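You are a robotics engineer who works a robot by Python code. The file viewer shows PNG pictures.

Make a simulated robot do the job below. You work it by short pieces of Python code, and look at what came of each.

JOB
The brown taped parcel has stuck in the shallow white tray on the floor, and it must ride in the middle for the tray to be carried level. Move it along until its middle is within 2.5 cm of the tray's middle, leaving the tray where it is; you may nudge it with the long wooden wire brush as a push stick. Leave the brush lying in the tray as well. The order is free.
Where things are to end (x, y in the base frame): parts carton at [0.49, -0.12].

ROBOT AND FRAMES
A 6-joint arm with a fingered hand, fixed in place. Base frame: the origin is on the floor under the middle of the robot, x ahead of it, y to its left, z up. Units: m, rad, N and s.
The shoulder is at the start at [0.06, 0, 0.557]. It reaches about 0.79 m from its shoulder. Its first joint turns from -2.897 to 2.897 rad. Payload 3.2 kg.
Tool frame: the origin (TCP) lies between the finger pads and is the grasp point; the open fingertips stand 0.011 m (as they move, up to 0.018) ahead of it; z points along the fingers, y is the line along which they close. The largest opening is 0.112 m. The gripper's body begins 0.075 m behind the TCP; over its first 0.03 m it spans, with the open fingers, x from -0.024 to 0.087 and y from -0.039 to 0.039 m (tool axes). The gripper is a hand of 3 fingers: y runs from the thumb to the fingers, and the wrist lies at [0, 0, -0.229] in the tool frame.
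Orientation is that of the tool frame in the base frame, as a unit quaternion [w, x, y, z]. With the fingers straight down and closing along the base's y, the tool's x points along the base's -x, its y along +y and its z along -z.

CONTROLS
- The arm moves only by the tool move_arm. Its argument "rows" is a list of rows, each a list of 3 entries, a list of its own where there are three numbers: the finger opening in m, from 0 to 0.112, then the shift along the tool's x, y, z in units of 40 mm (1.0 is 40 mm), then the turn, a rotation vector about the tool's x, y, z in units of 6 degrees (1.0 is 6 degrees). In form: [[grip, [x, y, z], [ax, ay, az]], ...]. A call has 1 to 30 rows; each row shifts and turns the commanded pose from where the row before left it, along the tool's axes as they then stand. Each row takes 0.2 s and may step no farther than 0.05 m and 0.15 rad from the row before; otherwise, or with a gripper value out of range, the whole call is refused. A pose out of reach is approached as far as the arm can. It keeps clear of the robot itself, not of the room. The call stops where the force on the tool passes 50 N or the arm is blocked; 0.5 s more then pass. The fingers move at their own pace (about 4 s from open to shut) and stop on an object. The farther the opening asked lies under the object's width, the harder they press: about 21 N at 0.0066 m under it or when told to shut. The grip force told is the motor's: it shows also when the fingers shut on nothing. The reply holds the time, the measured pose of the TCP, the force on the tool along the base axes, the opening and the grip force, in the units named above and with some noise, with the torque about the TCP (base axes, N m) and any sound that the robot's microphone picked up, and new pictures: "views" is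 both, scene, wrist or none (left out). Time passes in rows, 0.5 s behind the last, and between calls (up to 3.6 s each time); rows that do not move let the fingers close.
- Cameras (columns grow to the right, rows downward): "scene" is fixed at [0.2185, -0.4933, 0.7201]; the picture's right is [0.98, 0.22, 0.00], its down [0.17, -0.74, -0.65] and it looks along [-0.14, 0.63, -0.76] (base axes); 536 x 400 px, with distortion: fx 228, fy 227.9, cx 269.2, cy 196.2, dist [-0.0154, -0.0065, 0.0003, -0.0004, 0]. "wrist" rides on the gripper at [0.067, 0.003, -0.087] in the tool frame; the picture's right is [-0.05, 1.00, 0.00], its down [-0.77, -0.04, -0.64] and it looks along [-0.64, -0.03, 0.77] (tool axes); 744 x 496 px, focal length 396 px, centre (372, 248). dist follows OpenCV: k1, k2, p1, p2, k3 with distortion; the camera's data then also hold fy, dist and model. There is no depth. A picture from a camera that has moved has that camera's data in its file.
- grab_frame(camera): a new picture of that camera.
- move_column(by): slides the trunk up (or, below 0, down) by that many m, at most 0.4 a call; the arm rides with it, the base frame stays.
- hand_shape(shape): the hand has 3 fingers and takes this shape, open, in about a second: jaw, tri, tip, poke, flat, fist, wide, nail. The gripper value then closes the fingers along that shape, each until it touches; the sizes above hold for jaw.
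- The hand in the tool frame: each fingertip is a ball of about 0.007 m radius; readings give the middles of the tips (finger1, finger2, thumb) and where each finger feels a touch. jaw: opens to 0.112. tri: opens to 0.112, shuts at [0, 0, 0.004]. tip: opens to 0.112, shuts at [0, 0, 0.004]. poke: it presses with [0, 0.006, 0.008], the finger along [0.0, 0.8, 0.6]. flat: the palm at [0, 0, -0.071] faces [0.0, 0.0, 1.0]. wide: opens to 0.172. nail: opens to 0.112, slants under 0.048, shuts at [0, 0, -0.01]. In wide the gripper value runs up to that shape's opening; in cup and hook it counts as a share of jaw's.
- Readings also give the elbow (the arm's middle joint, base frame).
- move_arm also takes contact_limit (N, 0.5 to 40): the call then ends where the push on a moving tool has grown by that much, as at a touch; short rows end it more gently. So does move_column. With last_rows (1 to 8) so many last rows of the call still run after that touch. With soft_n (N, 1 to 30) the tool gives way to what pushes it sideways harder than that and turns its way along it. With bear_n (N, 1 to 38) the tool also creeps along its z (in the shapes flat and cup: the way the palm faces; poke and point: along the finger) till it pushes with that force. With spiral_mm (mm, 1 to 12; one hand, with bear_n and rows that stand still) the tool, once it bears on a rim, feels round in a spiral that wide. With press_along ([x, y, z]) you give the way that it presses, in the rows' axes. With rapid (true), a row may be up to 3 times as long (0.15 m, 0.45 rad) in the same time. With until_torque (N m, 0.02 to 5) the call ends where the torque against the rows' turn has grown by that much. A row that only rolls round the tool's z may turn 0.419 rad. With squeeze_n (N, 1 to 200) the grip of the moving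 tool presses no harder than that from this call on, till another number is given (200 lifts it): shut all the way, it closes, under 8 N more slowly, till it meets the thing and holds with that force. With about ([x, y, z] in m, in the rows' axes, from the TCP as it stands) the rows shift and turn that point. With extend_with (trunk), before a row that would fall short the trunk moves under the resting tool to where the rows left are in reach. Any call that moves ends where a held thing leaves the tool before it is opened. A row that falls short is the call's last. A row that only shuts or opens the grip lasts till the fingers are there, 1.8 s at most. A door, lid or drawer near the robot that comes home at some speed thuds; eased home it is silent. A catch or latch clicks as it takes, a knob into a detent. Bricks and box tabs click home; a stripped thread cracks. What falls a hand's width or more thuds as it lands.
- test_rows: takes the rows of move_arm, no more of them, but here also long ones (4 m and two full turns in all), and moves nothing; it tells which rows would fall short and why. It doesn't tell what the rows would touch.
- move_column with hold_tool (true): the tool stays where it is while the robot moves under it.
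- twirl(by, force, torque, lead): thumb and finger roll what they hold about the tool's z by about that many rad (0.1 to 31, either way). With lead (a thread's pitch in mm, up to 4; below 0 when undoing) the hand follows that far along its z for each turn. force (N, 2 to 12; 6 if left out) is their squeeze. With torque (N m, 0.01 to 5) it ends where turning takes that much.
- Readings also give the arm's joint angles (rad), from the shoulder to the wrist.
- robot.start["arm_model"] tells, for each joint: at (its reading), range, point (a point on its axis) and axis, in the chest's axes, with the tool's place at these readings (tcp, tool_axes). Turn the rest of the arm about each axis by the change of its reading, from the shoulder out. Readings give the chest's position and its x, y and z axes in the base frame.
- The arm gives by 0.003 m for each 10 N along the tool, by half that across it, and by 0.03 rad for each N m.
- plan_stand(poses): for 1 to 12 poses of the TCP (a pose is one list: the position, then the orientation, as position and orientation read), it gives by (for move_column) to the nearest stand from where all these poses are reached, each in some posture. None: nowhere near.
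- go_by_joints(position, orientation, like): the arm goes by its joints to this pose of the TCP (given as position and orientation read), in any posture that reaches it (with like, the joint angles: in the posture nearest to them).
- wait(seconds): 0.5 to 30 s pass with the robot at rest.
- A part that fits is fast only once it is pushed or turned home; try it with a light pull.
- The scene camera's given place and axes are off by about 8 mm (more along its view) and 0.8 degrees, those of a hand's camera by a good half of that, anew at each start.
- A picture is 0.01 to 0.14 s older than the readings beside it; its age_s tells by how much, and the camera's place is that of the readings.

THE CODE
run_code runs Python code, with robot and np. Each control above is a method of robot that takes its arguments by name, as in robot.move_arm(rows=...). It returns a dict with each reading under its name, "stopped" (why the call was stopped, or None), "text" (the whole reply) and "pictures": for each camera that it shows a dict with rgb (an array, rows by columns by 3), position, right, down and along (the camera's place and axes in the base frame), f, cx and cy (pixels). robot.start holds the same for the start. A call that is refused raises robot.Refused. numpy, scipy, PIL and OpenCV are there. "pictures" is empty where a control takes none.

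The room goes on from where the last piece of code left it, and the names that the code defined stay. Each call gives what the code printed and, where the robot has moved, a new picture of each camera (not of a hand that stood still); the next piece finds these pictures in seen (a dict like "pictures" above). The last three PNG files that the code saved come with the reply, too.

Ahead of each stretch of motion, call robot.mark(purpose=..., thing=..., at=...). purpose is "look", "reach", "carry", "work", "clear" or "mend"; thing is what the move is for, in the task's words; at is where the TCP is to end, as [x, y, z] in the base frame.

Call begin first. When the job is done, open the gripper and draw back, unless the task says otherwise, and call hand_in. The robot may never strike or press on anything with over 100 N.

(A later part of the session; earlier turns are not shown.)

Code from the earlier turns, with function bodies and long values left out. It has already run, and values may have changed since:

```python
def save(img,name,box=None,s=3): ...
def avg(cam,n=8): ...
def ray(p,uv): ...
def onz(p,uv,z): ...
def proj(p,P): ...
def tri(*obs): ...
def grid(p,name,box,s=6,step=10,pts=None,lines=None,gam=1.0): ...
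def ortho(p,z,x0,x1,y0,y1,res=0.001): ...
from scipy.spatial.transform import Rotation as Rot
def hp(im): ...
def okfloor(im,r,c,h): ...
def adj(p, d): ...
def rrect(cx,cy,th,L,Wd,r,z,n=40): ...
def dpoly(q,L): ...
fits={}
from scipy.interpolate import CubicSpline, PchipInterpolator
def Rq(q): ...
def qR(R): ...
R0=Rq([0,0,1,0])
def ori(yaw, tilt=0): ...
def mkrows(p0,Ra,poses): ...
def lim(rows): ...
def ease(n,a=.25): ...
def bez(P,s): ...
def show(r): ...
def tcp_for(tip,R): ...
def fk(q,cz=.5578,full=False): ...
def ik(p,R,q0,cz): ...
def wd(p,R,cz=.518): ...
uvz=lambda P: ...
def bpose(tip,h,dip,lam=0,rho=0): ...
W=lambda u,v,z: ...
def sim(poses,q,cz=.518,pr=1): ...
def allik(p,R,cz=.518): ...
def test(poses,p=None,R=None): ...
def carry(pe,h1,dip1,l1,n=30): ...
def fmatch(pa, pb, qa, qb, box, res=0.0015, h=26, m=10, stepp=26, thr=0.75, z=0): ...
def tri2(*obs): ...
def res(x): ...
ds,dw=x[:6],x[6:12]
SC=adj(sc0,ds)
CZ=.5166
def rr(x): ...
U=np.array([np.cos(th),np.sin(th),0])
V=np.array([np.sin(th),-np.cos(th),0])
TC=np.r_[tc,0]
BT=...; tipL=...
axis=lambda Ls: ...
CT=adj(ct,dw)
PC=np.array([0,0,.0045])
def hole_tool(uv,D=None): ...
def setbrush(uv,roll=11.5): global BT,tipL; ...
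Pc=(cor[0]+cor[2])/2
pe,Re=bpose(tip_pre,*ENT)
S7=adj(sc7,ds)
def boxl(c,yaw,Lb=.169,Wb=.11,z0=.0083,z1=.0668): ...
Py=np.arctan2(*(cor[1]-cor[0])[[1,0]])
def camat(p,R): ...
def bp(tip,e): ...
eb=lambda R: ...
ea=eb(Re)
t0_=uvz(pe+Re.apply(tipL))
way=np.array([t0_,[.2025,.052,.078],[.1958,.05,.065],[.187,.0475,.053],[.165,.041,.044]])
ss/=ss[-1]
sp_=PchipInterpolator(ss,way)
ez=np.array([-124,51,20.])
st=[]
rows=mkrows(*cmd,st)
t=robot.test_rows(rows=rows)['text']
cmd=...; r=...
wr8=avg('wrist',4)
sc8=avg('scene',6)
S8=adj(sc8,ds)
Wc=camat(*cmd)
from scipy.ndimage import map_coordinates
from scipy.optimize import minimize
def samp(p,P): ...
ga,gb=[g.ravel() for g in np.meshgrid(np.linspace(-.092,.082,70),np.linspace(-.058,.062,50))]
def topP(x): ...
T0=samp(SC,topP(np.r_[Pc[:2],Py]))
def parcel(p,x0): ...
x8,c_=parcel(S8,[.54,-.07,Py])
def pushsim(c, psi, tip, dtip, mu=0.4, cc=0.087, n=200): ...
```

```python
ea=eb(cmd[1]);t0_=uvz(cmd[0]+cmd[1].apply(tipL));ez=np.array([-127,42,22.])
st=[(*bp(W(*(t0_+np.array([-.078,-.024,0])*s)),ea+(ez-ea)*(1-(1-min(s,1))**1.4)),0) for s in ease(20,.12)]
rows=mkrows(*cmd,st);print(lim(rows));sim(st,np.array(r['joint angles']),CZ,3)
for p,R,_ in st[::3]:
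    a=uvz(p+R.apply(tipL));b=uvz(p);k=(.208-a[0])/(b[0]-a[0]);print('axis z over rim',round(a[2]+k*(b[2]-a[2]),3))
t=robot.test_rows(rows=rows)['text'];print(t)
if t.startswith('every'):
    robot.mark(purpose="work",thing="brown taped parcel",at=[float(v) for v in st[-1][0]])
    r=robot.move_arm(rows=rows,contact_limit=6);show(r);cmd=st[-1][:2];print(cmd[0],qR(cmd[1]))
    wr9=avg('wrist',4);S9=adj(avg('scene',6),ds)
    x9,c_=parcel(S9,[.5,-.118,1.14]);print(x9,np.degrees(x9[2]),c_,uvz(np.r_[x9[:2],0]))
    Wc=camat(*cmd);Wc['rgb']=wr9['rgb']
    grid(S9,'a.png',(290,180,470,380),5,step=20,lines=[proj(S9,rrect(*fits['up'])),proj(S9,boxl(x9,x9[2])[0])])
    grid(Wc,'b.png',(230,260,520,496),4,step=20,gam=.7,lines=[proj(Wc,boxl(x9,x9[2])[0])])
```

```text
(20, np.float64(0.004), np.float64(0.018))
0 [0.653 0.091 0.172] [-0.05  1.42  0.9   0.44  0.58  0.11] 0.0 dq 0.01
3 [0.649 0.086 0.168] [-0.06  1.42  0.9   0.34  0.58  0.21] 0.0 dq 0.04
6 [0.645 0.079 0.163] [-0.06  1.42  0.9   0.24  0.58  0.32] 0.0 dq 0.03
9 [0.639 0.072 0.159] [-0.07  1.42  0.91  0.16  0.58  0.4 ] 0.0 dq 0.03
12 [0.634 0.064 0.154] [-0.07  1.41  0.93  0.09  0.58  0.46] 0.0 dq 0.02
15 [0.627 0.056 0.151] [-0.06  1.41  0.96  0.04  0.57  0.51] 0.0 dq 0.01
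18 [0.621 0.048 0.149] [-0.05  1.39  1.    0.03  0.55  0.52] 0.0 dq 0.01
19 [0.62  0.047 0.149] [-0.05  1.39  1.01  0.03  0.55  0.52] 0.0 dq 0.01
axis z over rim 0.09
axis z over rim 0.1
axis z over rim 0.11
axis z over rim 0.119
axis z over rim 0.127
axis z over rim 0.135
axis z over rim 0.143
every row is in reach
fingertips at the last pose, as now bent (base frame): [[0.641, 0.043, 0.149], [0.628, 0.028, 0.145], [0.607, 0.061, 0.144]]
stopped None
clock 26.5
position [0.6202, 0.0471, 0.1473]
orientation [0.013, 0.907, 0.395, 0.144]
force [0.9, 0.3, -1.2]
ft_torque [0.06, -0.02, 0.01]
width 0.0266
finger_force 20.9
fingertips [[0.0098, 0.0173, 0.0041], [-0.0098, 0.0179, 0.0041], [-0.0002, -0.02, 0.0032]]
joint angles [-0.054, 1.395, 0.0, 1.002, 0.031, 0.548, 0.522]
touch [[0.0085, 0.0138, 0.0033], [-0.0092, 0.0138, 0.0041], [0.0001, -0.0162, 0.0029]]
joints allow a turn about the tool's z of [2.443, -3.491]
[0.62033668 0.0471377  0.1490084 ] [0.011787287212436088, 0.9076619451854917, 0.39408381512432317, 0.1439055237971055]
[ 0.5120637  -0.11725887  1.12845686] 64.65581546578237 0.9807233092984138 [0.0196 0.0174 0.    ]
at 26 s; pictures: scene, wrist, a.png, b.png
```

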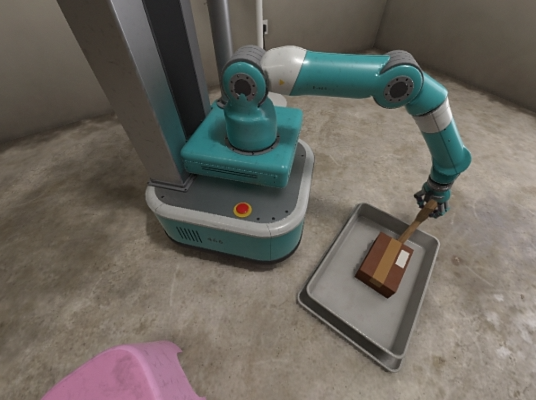

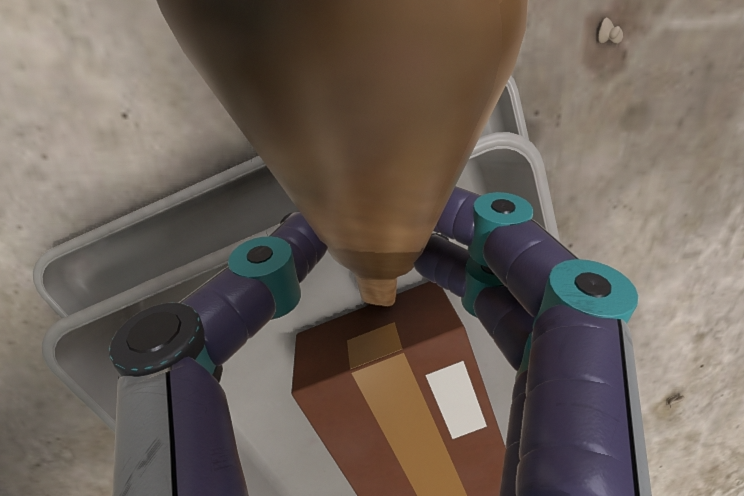

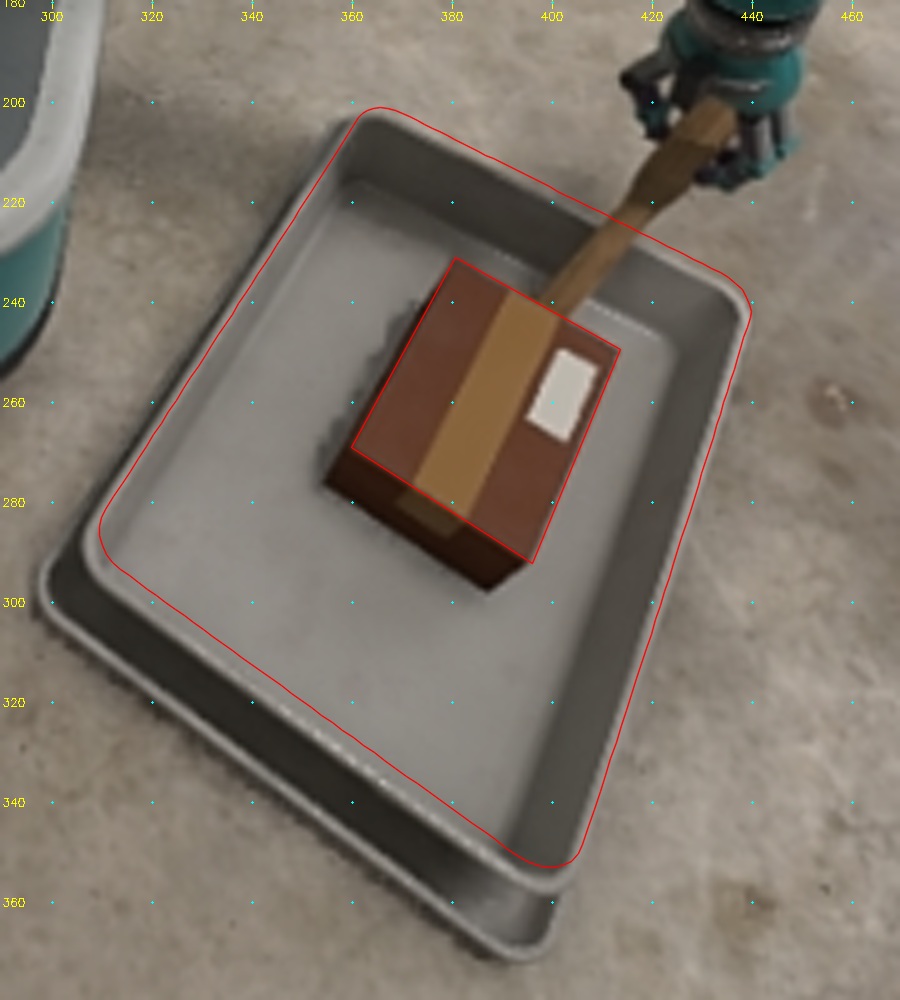

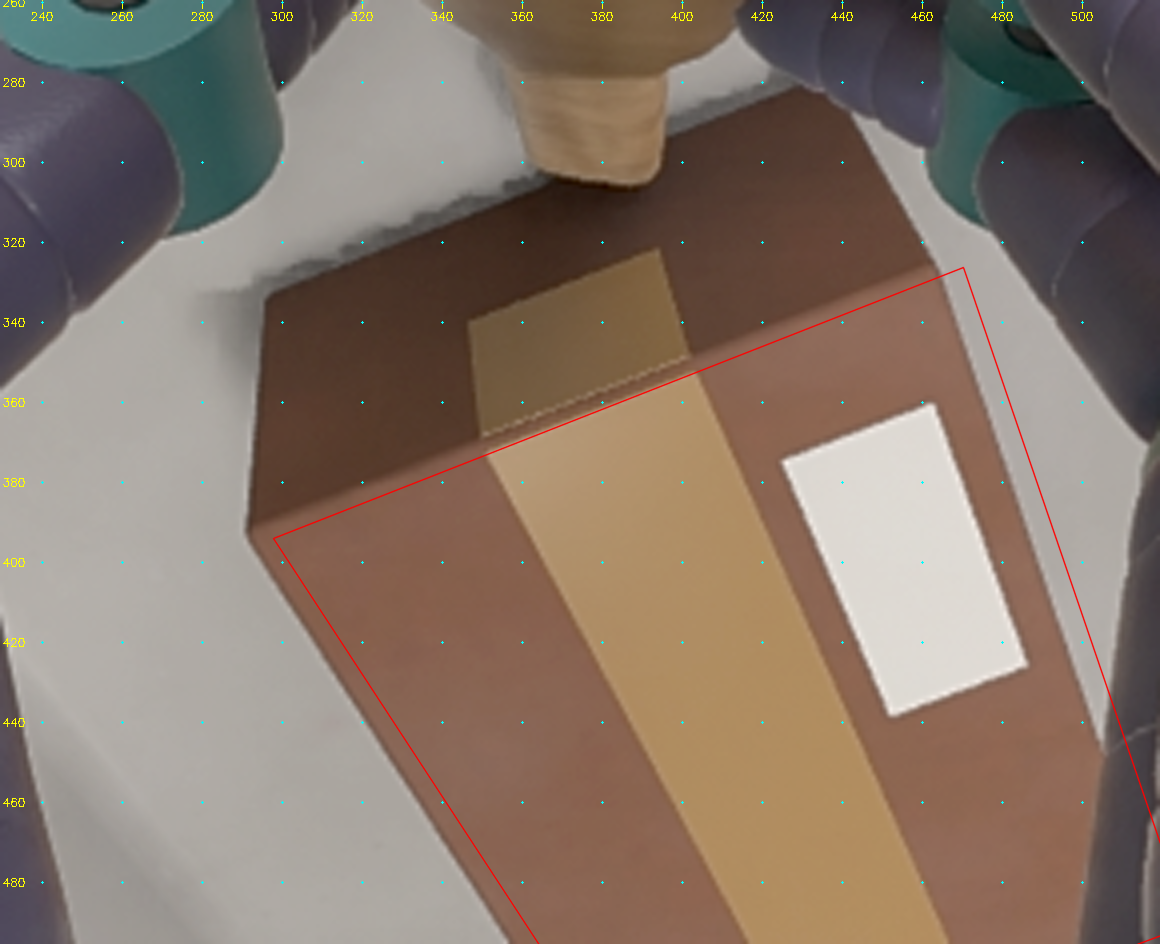

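```python
def band(x,f):
    return np.vstack([rrect(f[0]+x[0],f[1]+x[1],f[2]+x[2],f[3]+2*d,f[4]+2*d,f[5]+d,f[6],60) for d in np.linspace(-.008,.008,9)])
fu=fits['up'];fl_=np.array([fu[0],fu[1],fu[2],.463,.302,.024,.0173])
def trayshift(p,f=fu,sel=None):
    P=band([0,0,0],f);u=(P-TC)@U;v=(P-TC)@V
    m=((u<.17)|(v<-.06)) if sel is None else sel(u,v)
    T=samp(SC,P[m]).mean(1)
    g=lambda x:-np.corrcoef(samp(p,band(x,f)[m]).mean(1),T)[0,1]
    best=min(([i,j,0] for i in np.arange(-.02,.021,.004) for j in np.arange(-.02,.021,.004)),key=g)
    o=minimize(g,best,method='Nelder-Mead',options=dict(xatol=5e-5,initial_simplex=np.array(best)+np.r_[np.zeros((1,3)),np.diag([.002,.002,.01])]))
    return np.array([o.x[:2]@U[:2],o.x[:2]@V[:2],np.degrees(o.x[2]),-o.fun]).round(4),o.x
for nm,p in [('7',S7),('8',S8),('9',S9)]: print(nm,trayshift(p)[0],trayshift(p,fl_,lambda u,v:u<-.19)[0])
H=setbrush((378.5,304));print(BT.inv().as_euler('xyz',degrees=True),tipL,eb(cmd[1]))
print('tip',uvz(cmd[0]+cmd[1].apply(tipL)))
for nm,uv,z in [('c-v',(291,392),.0668),('c+v',(463.5,326.5),.0668),('bot',(296,333.5),.0083),('bot',(425,283),.0083)]:
    print(nm,uvz(onz(Wc,uv,z)))
grid(S9,'a.png',(380,160,470,260),10,gam=.7)
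print(r['text'])
```

```text
7 [-2.000e-04 -1.000e-04 -1.000e-04  9.656e-01] [ 0.     -0.     -0.0029  0.9998]
8 [-2.300e-03 -7.000e-04 -2.750e-02  9.398e-01] [-1.800e-03 -4.000e-04 -5.030e-02  9.765e-01]
9 [-0.0099 -0.0018 -0.1706  0.9424] [-6.300e-03 -6.000e-04  1.280e-02  8.992e-01]
[-11.09124618  39.32304347   0.76104292] [-0.12948072 -0.00258571  0.10487609] [-124.49458351   53.46937752   23.85017306]
tip [0.1161 0.0292 0.0155]
c-v [ 0.1083 -0.0394  0.0668]
c+v [0.1052 0.0697 0.0668]
bot [ 0.1076 -0.0398  0.0083]
bot [0.1053 0.0608 0.0083]
clock: 26.5
position: [0.6202, 0.0471, 0.1473]
orientation: [0.013, 0.907, 0.395, 0.144]
force: [0.9, 0.3, -1.2]
ft_torque: [0.06, -0.02, 0.01]
width: 0.0266
finger_force: 20.9
shape: jaw
fingertips: [[0.0098, 0.0173, 0.0041], [-0.0098, 0.0179, 0.0041], [-0.0002, -0.02, 0.0032]]
touch: [[0.0085, 0.0138, 0.0033], [-0.0092, 0.0138, 0.0041], [0.0001, -0.0162, 0.0029]]
joint angles: [-0.054, 1.395, 0.0, 1.002, 0.031, 0.548, 0.522]
elbow: [0.3583, 0.0144, 0.5388]
joints allow a turn about the tool's z of: [2.443, -3.491]
trunk travel left (down, up): [0.0, 0.59]
chest position: [0.0005, -0.001, 0.5165]
chest axes: [[1.0, 0.0, -0.0001], [0.0, 1.0, -0.0001], [0.0001, 0.0001, 1.0]]
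at 26 s; pictures: a.png
```

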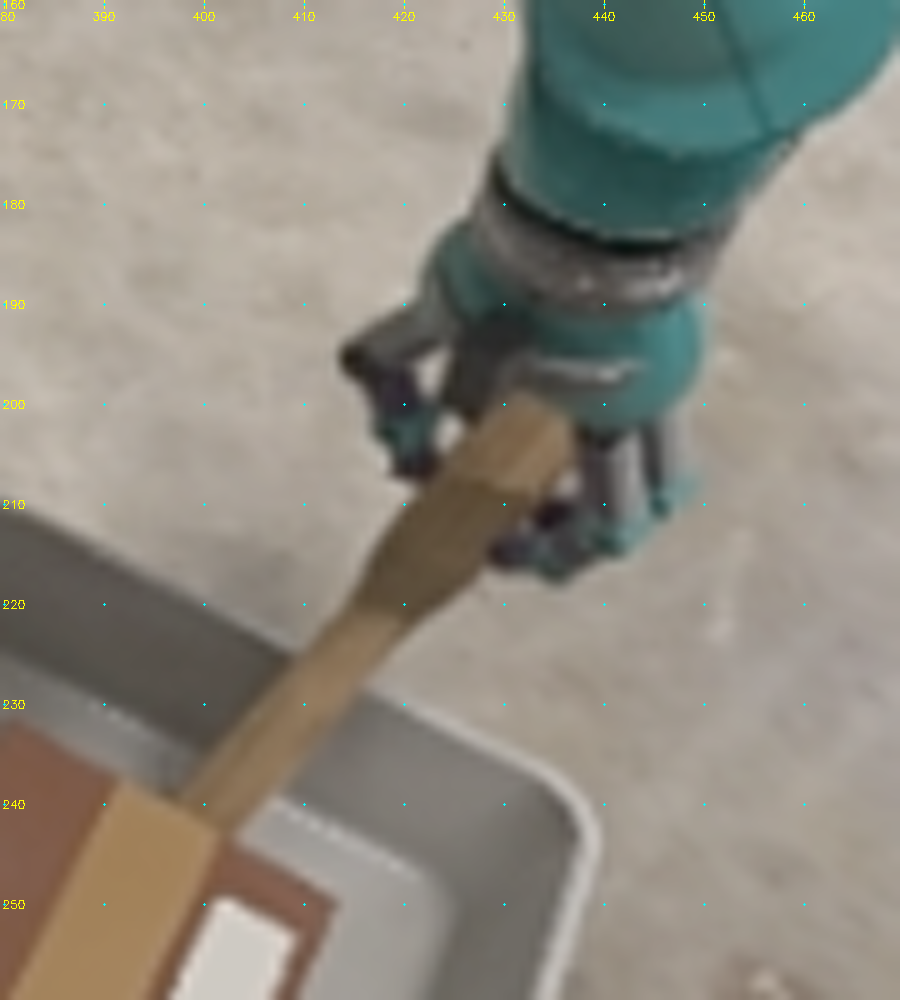

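```python
def onx(uv,x):
    o_,v=ray(CT,uv);return (o_+v*(x-o_[0])/v[0]).round(4)
print('shut  thumb',onx((260,256),.009),onx((155,333),.0095),'finger1',onx((505,207),.019),onx((592,287),.0195))
print('0.046 thumb',onx((224,258),.009),onx((125,346),.0095),'finger1',onx((543,210),.019),onx((628,296),.0195))
```

```text
shut  thumb [ 0.009  -0.0287 -0.015 ] [ 0.0095 -0.0443 -0.0379] finger1 [ 0.019   0.0287 -0.0128] [ 0.0195  0.0368 -0.0388]
0.046 thumb [ 0.009  -0.0374 -0.0153] [ 0.0095 -0.0489 -0.0409] finger1 [ 0.019   0.0365 -0.0145] [ 0.0195  0.0417 -0.0412]
at 26 s; pictures: none, as the robot has not moved
```

```python
for h in (-125,-130,-135):
    print(h,[(dip,ro,round(float(wd(*bp(W(.118,.048,.044),[h,dip,ro]),CZ)),3)) for dip in (42,46,50) for ro in (24,30,36)])
for off in (.028,.035):
  for dv in (-.008,-.013,-.018):
    print(off,dv,[pushsim([.0196,.0174],.015,[.116,.0174+off,.04],[-.025,dv,dz],.4) for dz in (-.004,-.01)])
print(pushsim([.0764,.0264],-.004,[.17,.047,.038],[-.056,-.0147,-.0227],.4))
```

```text
-125 [(42, 24, 0.578), (42, 30, 0.568), (42, 36, 0.561), (46, 24, 0.561), (46, 30, 0.551), (46, 36, 0.543), (50, 24, 0.544), (50, 30, 0.534), (50, 36, 0.526)]
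-130 [(42, 24, 0.587), (42, 30, 0.579), (42, 36, 0.573), (46, 24, 0.569), (46, 30, 0.56), (46, 36, 0.554), (50, 24, 0.551), (50, 30, 0.542), (50, 36, 0.535)]
-135 [(42, 24, 0.596), (42, 30, 0.589), (42, 36, 0.584), (46, 24, 0.576), (46, 30, 0.569), (46, 36, 0.564), (50, 24, 0.557), (50, 30, 0.549), (50, 36, 0.544)]
0.028 -0.008 [(array([-0.005,  0.011]), np.float64(1.8), np.float64(0.0234)), (array([-0.0048,  0.0122]), np.float64(2.4), np.float64(0.0212))]
0.028 -0.013 [(array([-0.0056,  0.0094]), np.float64(0.6), np.float64(0.022)), (array([-0.0053,  0.011 ]), np.float64(1.4), np.float64(0.0192))]
0.028 -0.018 [(array([-0.0059,  0.0083]), np.float64(-0.4), np.float64(0.0198)), (array([-0.0057,  0.0099]), np.float64(0.4), np.float64(0.0168))]
0.035 -0.008 [(array([-0.0045,  0.0103]), np.float64(2.6), np.float64(0.0298)), (array([-0.0042,  0.0117]), np.float64(3.3), np.float64(0.0273))]
0.035 -0.013 [(array([-0.0051,  0.0089]), np.float64(1.5), np.float64(0.028)), (array([-0.0048,  0.0105]), np.float64(2.3), np.float64(0.0251))]
0.035 -0.018 [(array([-0.0056,  0.0079]), np.float64(0.6), np.float64(0.0255)), (array([-0.0053,  0.0095]), np.float64(1.4), np.float64(0.0226))]
(array([0.0208, 0.0177]), np.float64(1.5), np.float64(0.0121))
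at 26 s; pictures: none, as the robot has not moved
```

```python
ea=eb(cmd[1]);t0_=uvz(cmd[0]+cmd[1].apply(tipL));em=np.array([-125,50.5,26.]);ez=np.array([-126,46,26.])
t1_=np.array([.118,.051,.045]);t2_=np.array([.0855,.035,.045])
st=[(*bp(W(*bez([t0_,[.121,.038,.042],t1_],s)),ea+(em-ea)*s),0) for s in ease(5,.3)]
st+=[(*bp(W(*(t1_+(t2_-t1_)*s)),em+(ez-em)*s),0) for s in ease(5,.2)]
rows=mkrows(*cmd,st);print(lim(rows));sim(st,np.array(r['joint angles']),CZ,3)
t=robot.test_rows(rows=rows)['text'];print(t)
if t.startswith('every'):
    robot.mark(purpose="work",thing="brown taped parcel",at=[float(v) for v in st[-1][0]])
    r=robot.move_arm(rows=rows);show(r);cmd=st[-1][:2];print(cmd[0],qR(cmd[1]))
    wr10=avg('wrist',4);S10=adj(avg('scene',6),ds)
    x10,c_=parcel(S10,[.495,-.135,1.12]);print(x10,np.degrees(x10[2]),c_,uvz(np.r_[x10[:2],0]))
    ts,tx=trayshift(S10);print('tray',ts,'parcel from tray middle',np.linalg.norm(x10[:2]-fu[:2]-tx[:2]))
    Wc=camat(*cmd);Wc['rgb']=wr10['rgb'];fn=fu+np.r_[tx,0,0,0,0]
    grid(S10,'a.png',(290,180,470,380),5,step=20,lines=[proj(S10,rrect(*fn)),proj(S10,boxl(x10,x10[2])[0])])
    grid(Wc,'b.png',(230,230,520,496),4,step=20,gam=.7,lines=[proj(Wc,boxl(x10,x10[2])[0])])
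```

```text
(10, np.float64(0.0122), np.float64(0.02))
0 [0.623 0.048 0.153] [-0.06  1.38  1.    0.01  0.57  0.54] 0.0 dq 0.02
3 [0.643 0.046 0.173] [-0.07  1.42  0.81 -0.17  0.74  0.64] 0.0 dq 0.08
6 [0.638 0.039 0.17 ] [-0.07  1.42  0.82 -0.22  0.75  0.68] 0.0 dq 0.03
9 [0.625 0.029 0.164] [-0.07  1.4   0.89 -0.28  0.74  0.74] 0.0 dq 0.01
every row is in reach
fingertips at the last pose, as now bent (base frame): [[0.644, 0.024, 0.165], [0.631, 0.009, 0.162], [0.611, 0.043, 0.157]]
stopped None
clock 28.7
position [0.6246, 0.0288, 0.1631]
orientation [0.061, 0.919, 0.38, 0.092]
force [0.4, -0.4, -1.5]
ft_torque [-0.01, 0.0, 0.03]
width 0.0259
finger_force 20.9
fingertips [[0.0097, 0.0183, 0.0025], [-0.01, 0.0159, 0.0033], [0.0005, -0.0196, 0.0026]]
joint angles [-0.075, 1.405, 0.0, 0.887, -0.291, 0.742, 0.745]
touch [[0.0087, 0.0149, 0.0025], [-0.0076, 0.0139, 0.0066], [0.0004, -0.0146, 0.0031]]
joints allow a turn about the tool's z of [2.269, -3.665]
[0.62474602 0.02870574 0.1643989 ] [0.05941957529600109, 0.9194062346744791, 0.3771683876406825, 0.09436894127766596]
[ 0.51192527 -0.11777032  1.12668571] 64.55433620230968 0.9780449805870656 [0.0191 0.0174 0.    ]
tray [-0.0103 -0.0018 -0.2314  0.9229] parcel from tray middle 0.03515151531477243
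at 29 s; pictures: scene, wrist, a.png, b.png
```

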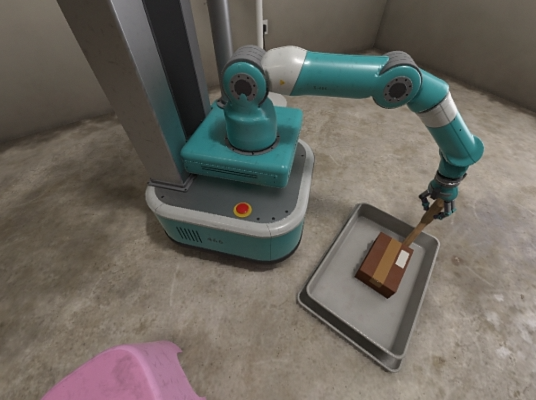

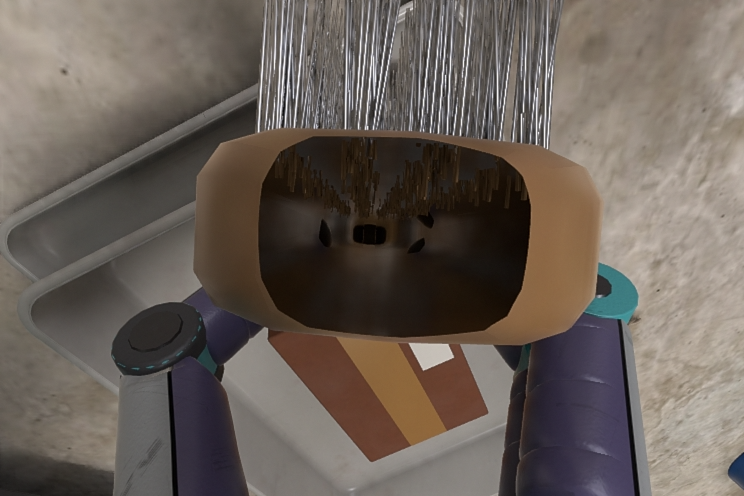

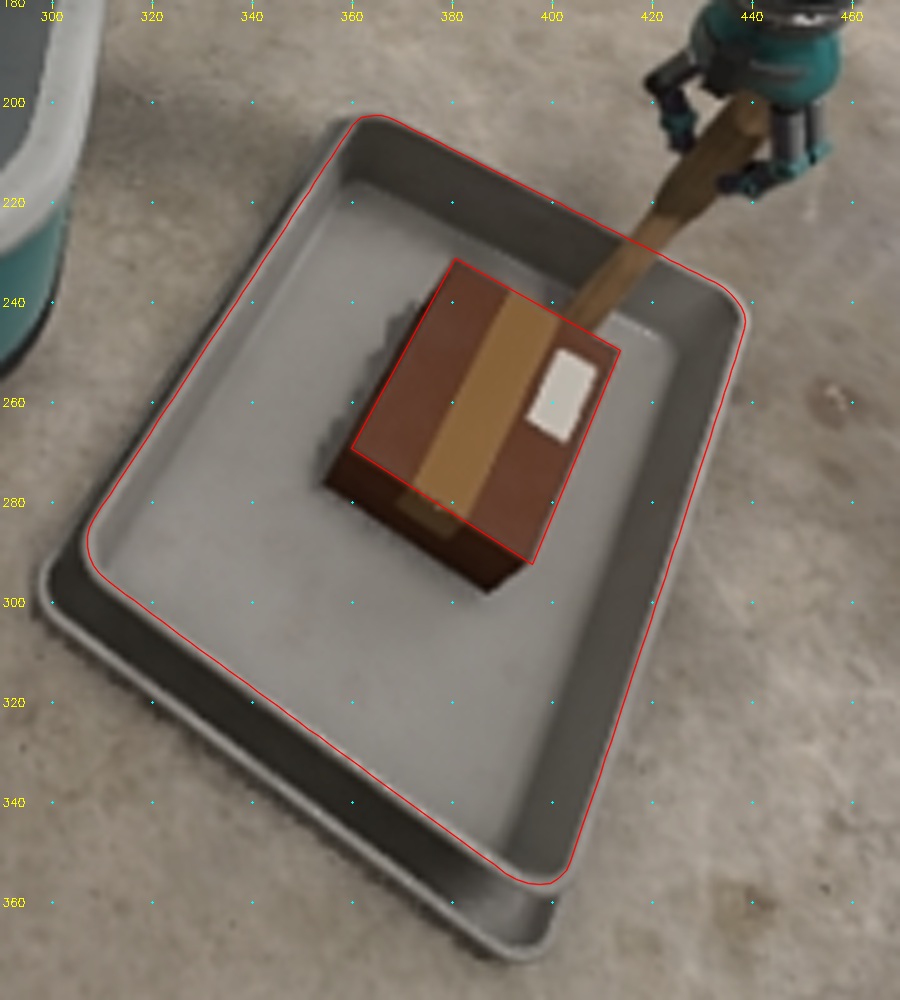

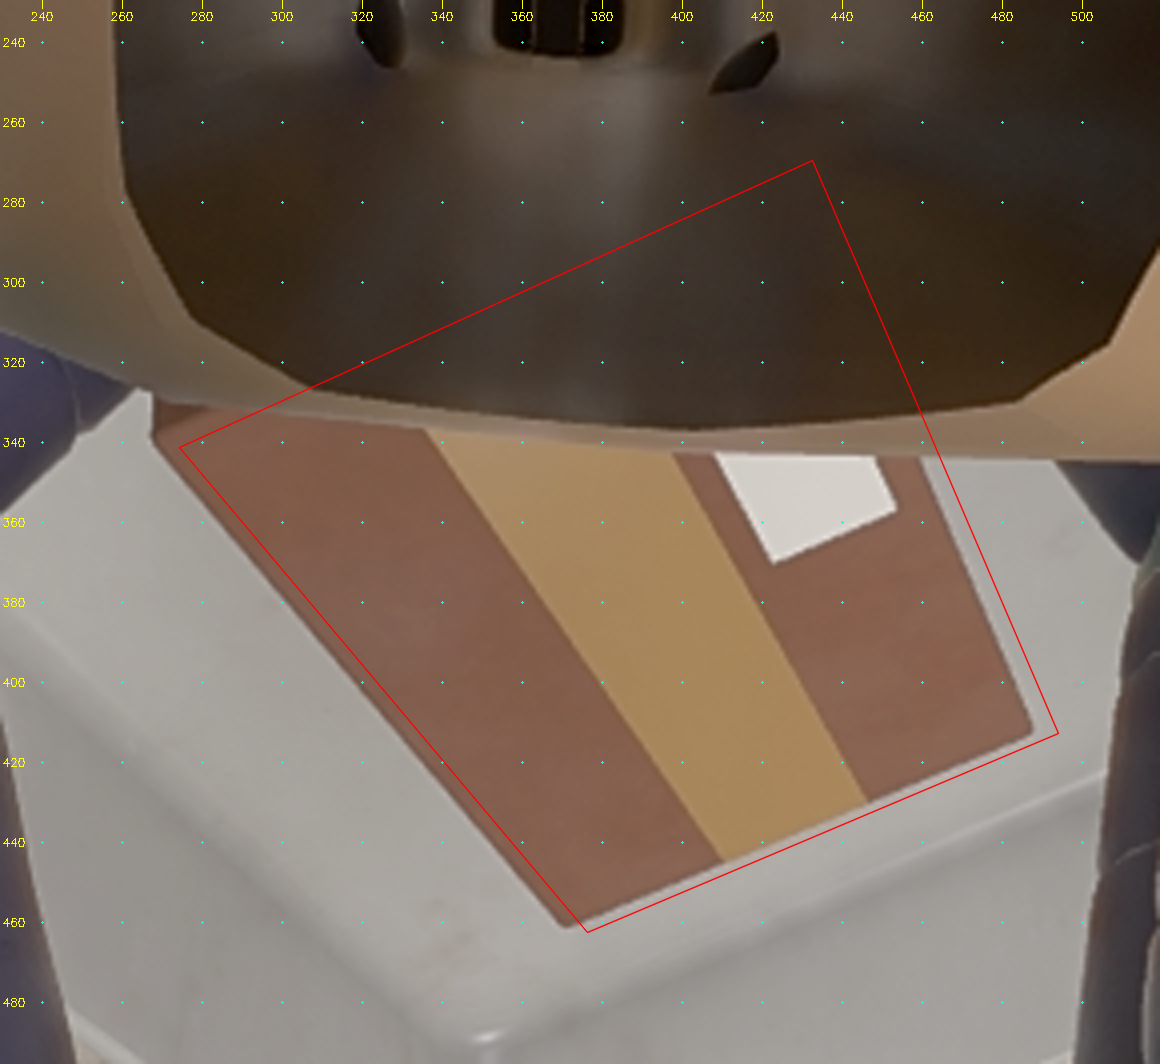

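```python
LN=.164
nose=hole_tool((369,234),LN);ph0=np.degrees(np.arctan2(nose[2]-PC[2],-nose[0]));print(nose,ph0,uvz(cmd[0]+cmd[1].apply(nose)))
def hp_(tip,e,ph,yo=0):
    R=Rot.from_euler('ZYX',e,degrees=True)*R0*Rot.from_euler('y',-ph,degrees=True)
    a=PC+LN*np.array([-np.cos(np.radians(ph)),0,np.sin(np.radians(ph))])+[0,yo,0]
    return np.array(tip)-R.apply(a),R
eh=lambda R,ph:(R*Rot.from_euler('y',ph,degrees=True)*R0.inv()).as_euler('ZYX',degrees=True)
ea=eh(cmd[1],ph0);print(ea)
for ph in (5,10,15):
    print(ph,'floor',[(dip,ro,round(float(wd(*hp_(W(.118,.044,.0165),[-124,dip,ro],ph),CZ)),3)) for dip in (42,45) for ro in (5,10,15)])
    print(ph,'push',[(dip,ro,round(float(wd(*hp_(W(.118,.048,.048),[-128,dip,ro],ph),CZ)),3)) for dip in (25,30,35) for ro in (15,22,30)])
t0_=uvz(cmd[0]+cmd[1].apply(nose));t1_=np.array([.119,.045,.0165]);ez=np.array([-125,42,13.]);ph1=10
st=[]
for s in ease(14,.2):
    k=min(1,s/.15)
    st.append((*hp_(W(*(t0_+(t1_-t0_)*np.array([k,s,k]))),ea+(ez-ea)*s,ph0+(ph1-ph0)*s,nose[1]),0))
rows=mkrows(*cmd,st);print(lim(rows));sim(st,np.array(r['joint angles']),CZ,2)
for p,R,_ in st[1::3]:
    a=t1_;b=uvz(p+R.apply(PC));k=(.197-a[0])/(b[0]-a[0]);print(b,'axis z over rim',round(a[2]+k*(b[2]-a[2]),3))
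print(robot.test_rows(rows=rows)['text'])
```

```text
[-0.09980114 -0.00917206  0.13431374] 52.44682369863014 [0.1172 0.0454 0.0189]
[-118.74133185   58.37677984   20.1297882 ]
5 floor [(42, 5, 0.533), (42, 10, 0.519), (42, 15, 0.506), (45, 5, 0.527), (45, 10, 0.512), (45, 15, 0.499)]
5 push [(25, 15, 0.553), (25, 22, 0.541), (25, 30, 0.532), (30, 15, 0.536), (30, 22, 0.523), (30, 30, 0.513), (35, 15, 0.519), (35, 22, 0.506), (35, 30, 0.496)]
10 floor [(42, 5, 0.537), (42, 10, 0.522), (42, 15, 0.51), (45, 5, 0.529), (45, 10, 0.515), (45, 15, 0.502)]
10 push [(25, 15, 0.564), (25, 22, 0.552), (25, 30, 0.544), (30, 15, 0.545), (30, 22, 0.533), (30, 30, 0.524), (35, 15, 0.527), (35, 22, 0.515), (35, 30, 0.505)]
15 floor [(42, 5, 0.542), (42, 10, 0.528), (42, 15, 0.516), (45, 5, 0.534), (45, 10, 0.52), (45, 15, 0.507)]
15 push [(25, 15, 0.577), (25, 22, 0.566), (25, 30, 0.557), (30, 15, 0.557), (30, 22, 0.545), (30, 30, 0.536), (35, 15, 0.538), (35, 22, 0.525), (35, 30, 0.516)]
(14, np.float64(0.0052), np.float64(0.04))
0 [0.625 0.029 0.164] [-0.07  1.4   0.89 -0.27  0.73  0.74] 0.0 dq 0.02
2 [0.629 0.035 0.159] [-0.06  1.4   0.93 -0.18  0.63  0.7 ] 0.0 dq 0.06
4 [0.634 0.039 0.154] [-0.05  1.39  0.98 -0.02  0.51  0.59] 0.0 dq 0.09
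6 [0.639 0.044 0.148] [-0.03  1.4   1.01  0.22  0.42  0.39] 0.0 dq 0.13
8 [0.644 0.048 0.143] [-0.01  1.42  1.02  0.52  0.37  0.11] 0.0 dq 0.16
10 [0.649 0.051 0.137] [ 0.01  1.46  1.01  0.84  0.37 -0.22] 0.0 dq 0.16
12 [0.652 0.054 0.132] [ 0.03  1.49  1.    1.03  0.39 -0.43] 0.0 dq 0.07
13 [0.653 0.054 0.132] [ 0.03  1.49  0.99  1.05  0.4  -0.45] 0.0 dq 0.02
[0.2029 0.0608 0.1576] axis z over rim 0.148
[0.2137 0.0642 0.1494] axis z over rim 0.126
[0.2231 0.0684 0.1414] axis z over rim 0.11
[0.2317 0.0729 0.1327] axis z over rim 0.097
[0.2359 0.0755 0.1278] axis z over rim 0.091
every row is in reach
fingertips at the last pose, as now bent (base frame): [[0.672, 0.05, 0.137], [0.66, 0.038, 0.126], [0.641, 0.068, 0.125]]
at 29 s; pictures: scene, wrist
```

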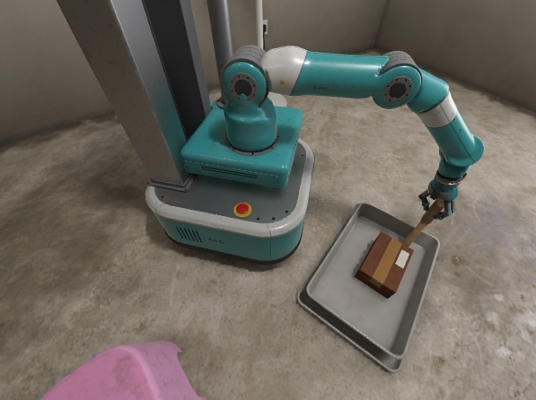

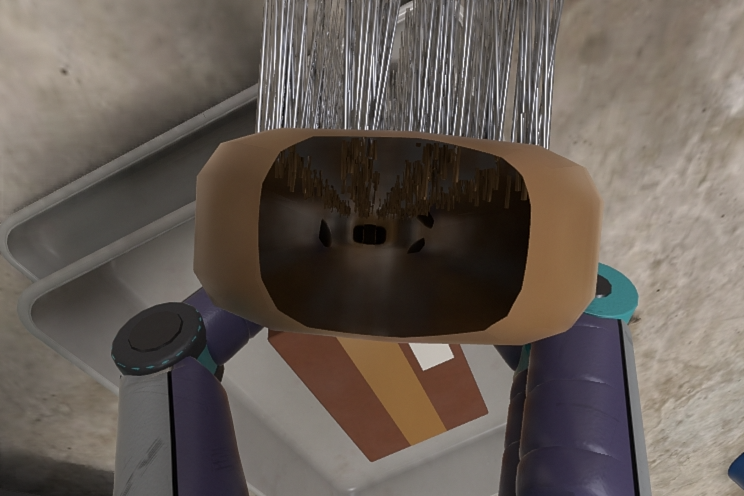

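```python
ph1=7;ez=np.array([-126,41,13.])
st=[]
for s in ease(14,.2):
    k=min(1,s/.15)
    st.append((*hp_(W(*(t0_+(t1_-t0_)*np.array([k,s,k]))),ea+(ez-ea)*s,ph0+(ph1-ph0)*s,nose[1]+(-.003-nose[1])*s),0))
rows=mkrows(*cmd,st)
t=robot.test_rows(rows=rows)['text'];print(t)
if t.startswith('every'):
    robot.mark(purpose="mend",thing="long wooden wire brush",at=[float(v) for v in st[-1][0]])
    r=robot.move_arm(rows=rows,contact_limit=8);show(r);cmd=st[-1][:2];print(cmd[0],qR(cmd[1]))
    wr11=avg('wrist',4);S11=adj(avg('scene',6),ds)
    x11,c_=parcel(S11,x10);print(x11,np.degrees(x11[2]),c_,uvz(np.r_[x11[:2],0]))
    ts,tx=trayshift(S11);print('tray',ts,'parcel from tray middle',np.linalg.norm(x11[:2]-fu[:2]-tx[:2]))
    Wc=camat(*cmd);Wc['rgb']=wr11['rgb'];fn=fu+np.r_[tx,0,0,0,0]
    grid(S11,'a.png',(340,170,480,310),6,step=20)
    grid(Wc,'b.png',(260,300,520,496),4,step=20,gam=.7)
```

```text
every row is in reach
fingertips at the last pose, as now bent (base frame): [[0.67, 0.054, 0.134], [0.658, 0.042, 0.122], [0.639, 0.073, 0.122]]
stopped stopped in row 14: the held thing left the tool; the commanded pose is now the measured one
clock 32.3
position [0.6515, 0.0593, 0.1273]
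orientation [-0.038, 0.868, 0.39, 0.305]
force [-0.4, 0.5, 0.6]
ft_torque [-0.01, -0.05, 0.0]
width 0.0082
finger_force 0.0
fingertips [[0.0099, 0.0064, 0.0025], [-0.0103, 0.0059, 0.0016], [-0.0006, -0.0056, 0.0003]]
joint angles [0.021, 1.492, 0.0, 1.03, 1.251, 0.379, -0.635]
joints allow a turn about the tool's z of [3.665, -2.269]
stopped in row 14 the held thing left the tool; the commanded pose is now the measured one
[0.65119887 0.05825544 0.12824727] [-0.039736161453122885, 0.8675000144353897, 0.3903370631781246, 0.3057805414624136]
[ 0.51000256 -0.1212703   1.11662236] 63.977748687392776 0.9809904929349466 [0.0151 0.0172 0.    ]
tray [-0.0103 -0.0015 -0.2094  0.9669] parcel from tray middle 0.03158253955454035
at 33 s; pictures: scene, wrist, a.png, b.png
```

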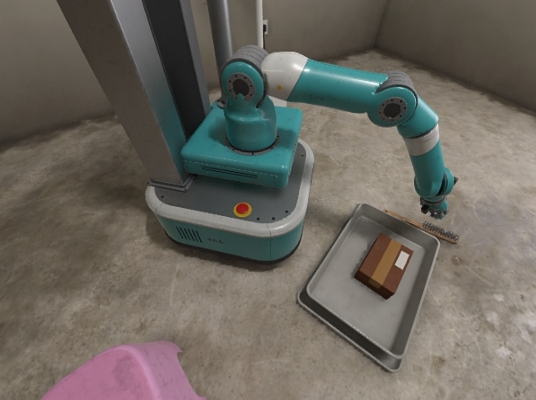

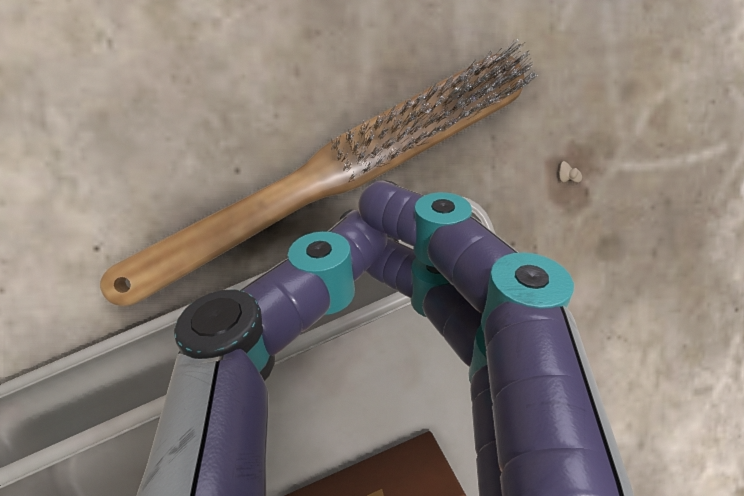

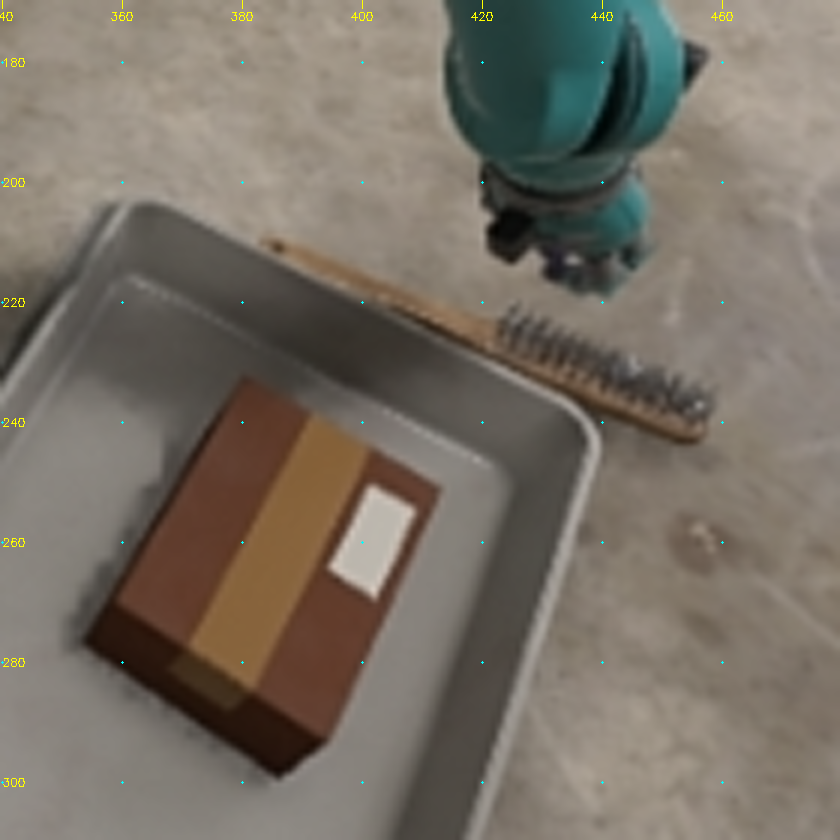

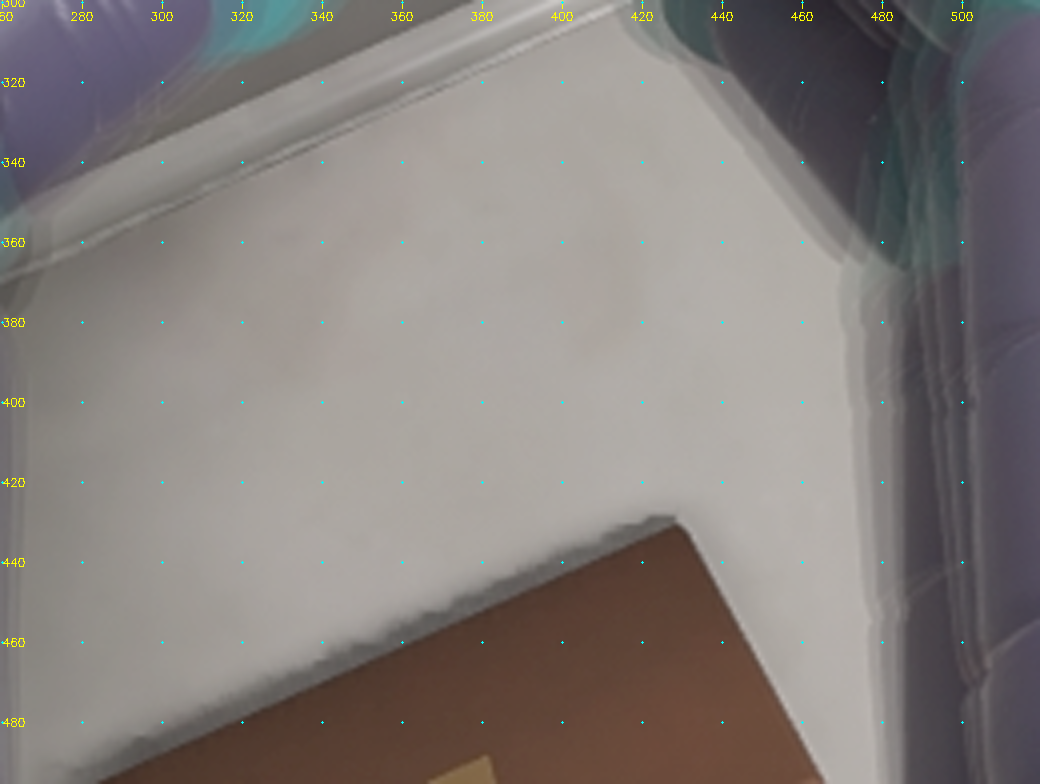

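```python
wr12=avg('wrist',5);S12=adj(avg('scene',6),ds);W12=adj(wr12,dw)
cmd=(np.array(r['position']),Rq(r['orientation']))
Wc=camat(*cmd);Wc['rgb']=wr12['rgb'];print(Wc['position'],W12['position'])
grid(W12,'a.png',(60,130,380,380),4,step=20,gam=.8)
grid(W12,'b.png',(300,20,560,210),5,step=20,gam=.8)
print('hole',tri((W12,(122,284.5)),(S12,(385.6,210.6))))
for uv,z in [((122,284.5),.013),((102,290),.0075),((305,186),.009),((522,85),.009)]: P=onz(W12,uv,z);print(uv,P.round(4),uvz(P))
print('head end',tri((W12,(523,86)),(S12,(457,242.3))))
print('outer rim',uvz(onz(W12,(0,384),.0173)),uvz(onz(W12,(180,309),.0173)),'upper rim',uvz(onz(W12,(0,467),.063)),uvz(onz(W12,(160,399),.063)))
```

```text
[0.64436532 0.07753175 0.23738307] [0.64407201 0.07573303 0.23909682]
hole (array([0.5486, 0.1242, 0.0136]), [0.0005, 0.0005])
(122, 284.5) [0.548  0.1247 0.013 ] [ 0.2546 -0.0507  0.013 ]
(102, 290) [0.5367 0.1314 0.0075] [ 0.256  -0.0638  0.0075]
(305, 186) [0.6532 0.0907 0.009 ] [0.2675 0.0591 0.009 ]
(522, 85) [0.787  0.0384 0.009 ] [0.2756 0.2024 0.009 ]
head end (array([0.789 , 0.0371, 0.0096]), [0.002, 0.002])
outer rim [ 0.2309 -0.1231  0.0173] [ 0.2309 -0.0279  0.0173] upper rim [ 0.2032 -0.1014  0.063 ] [ 0.2024 -0.034   0.063 ]
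at 33 s; pictures: a.png, b.png
```

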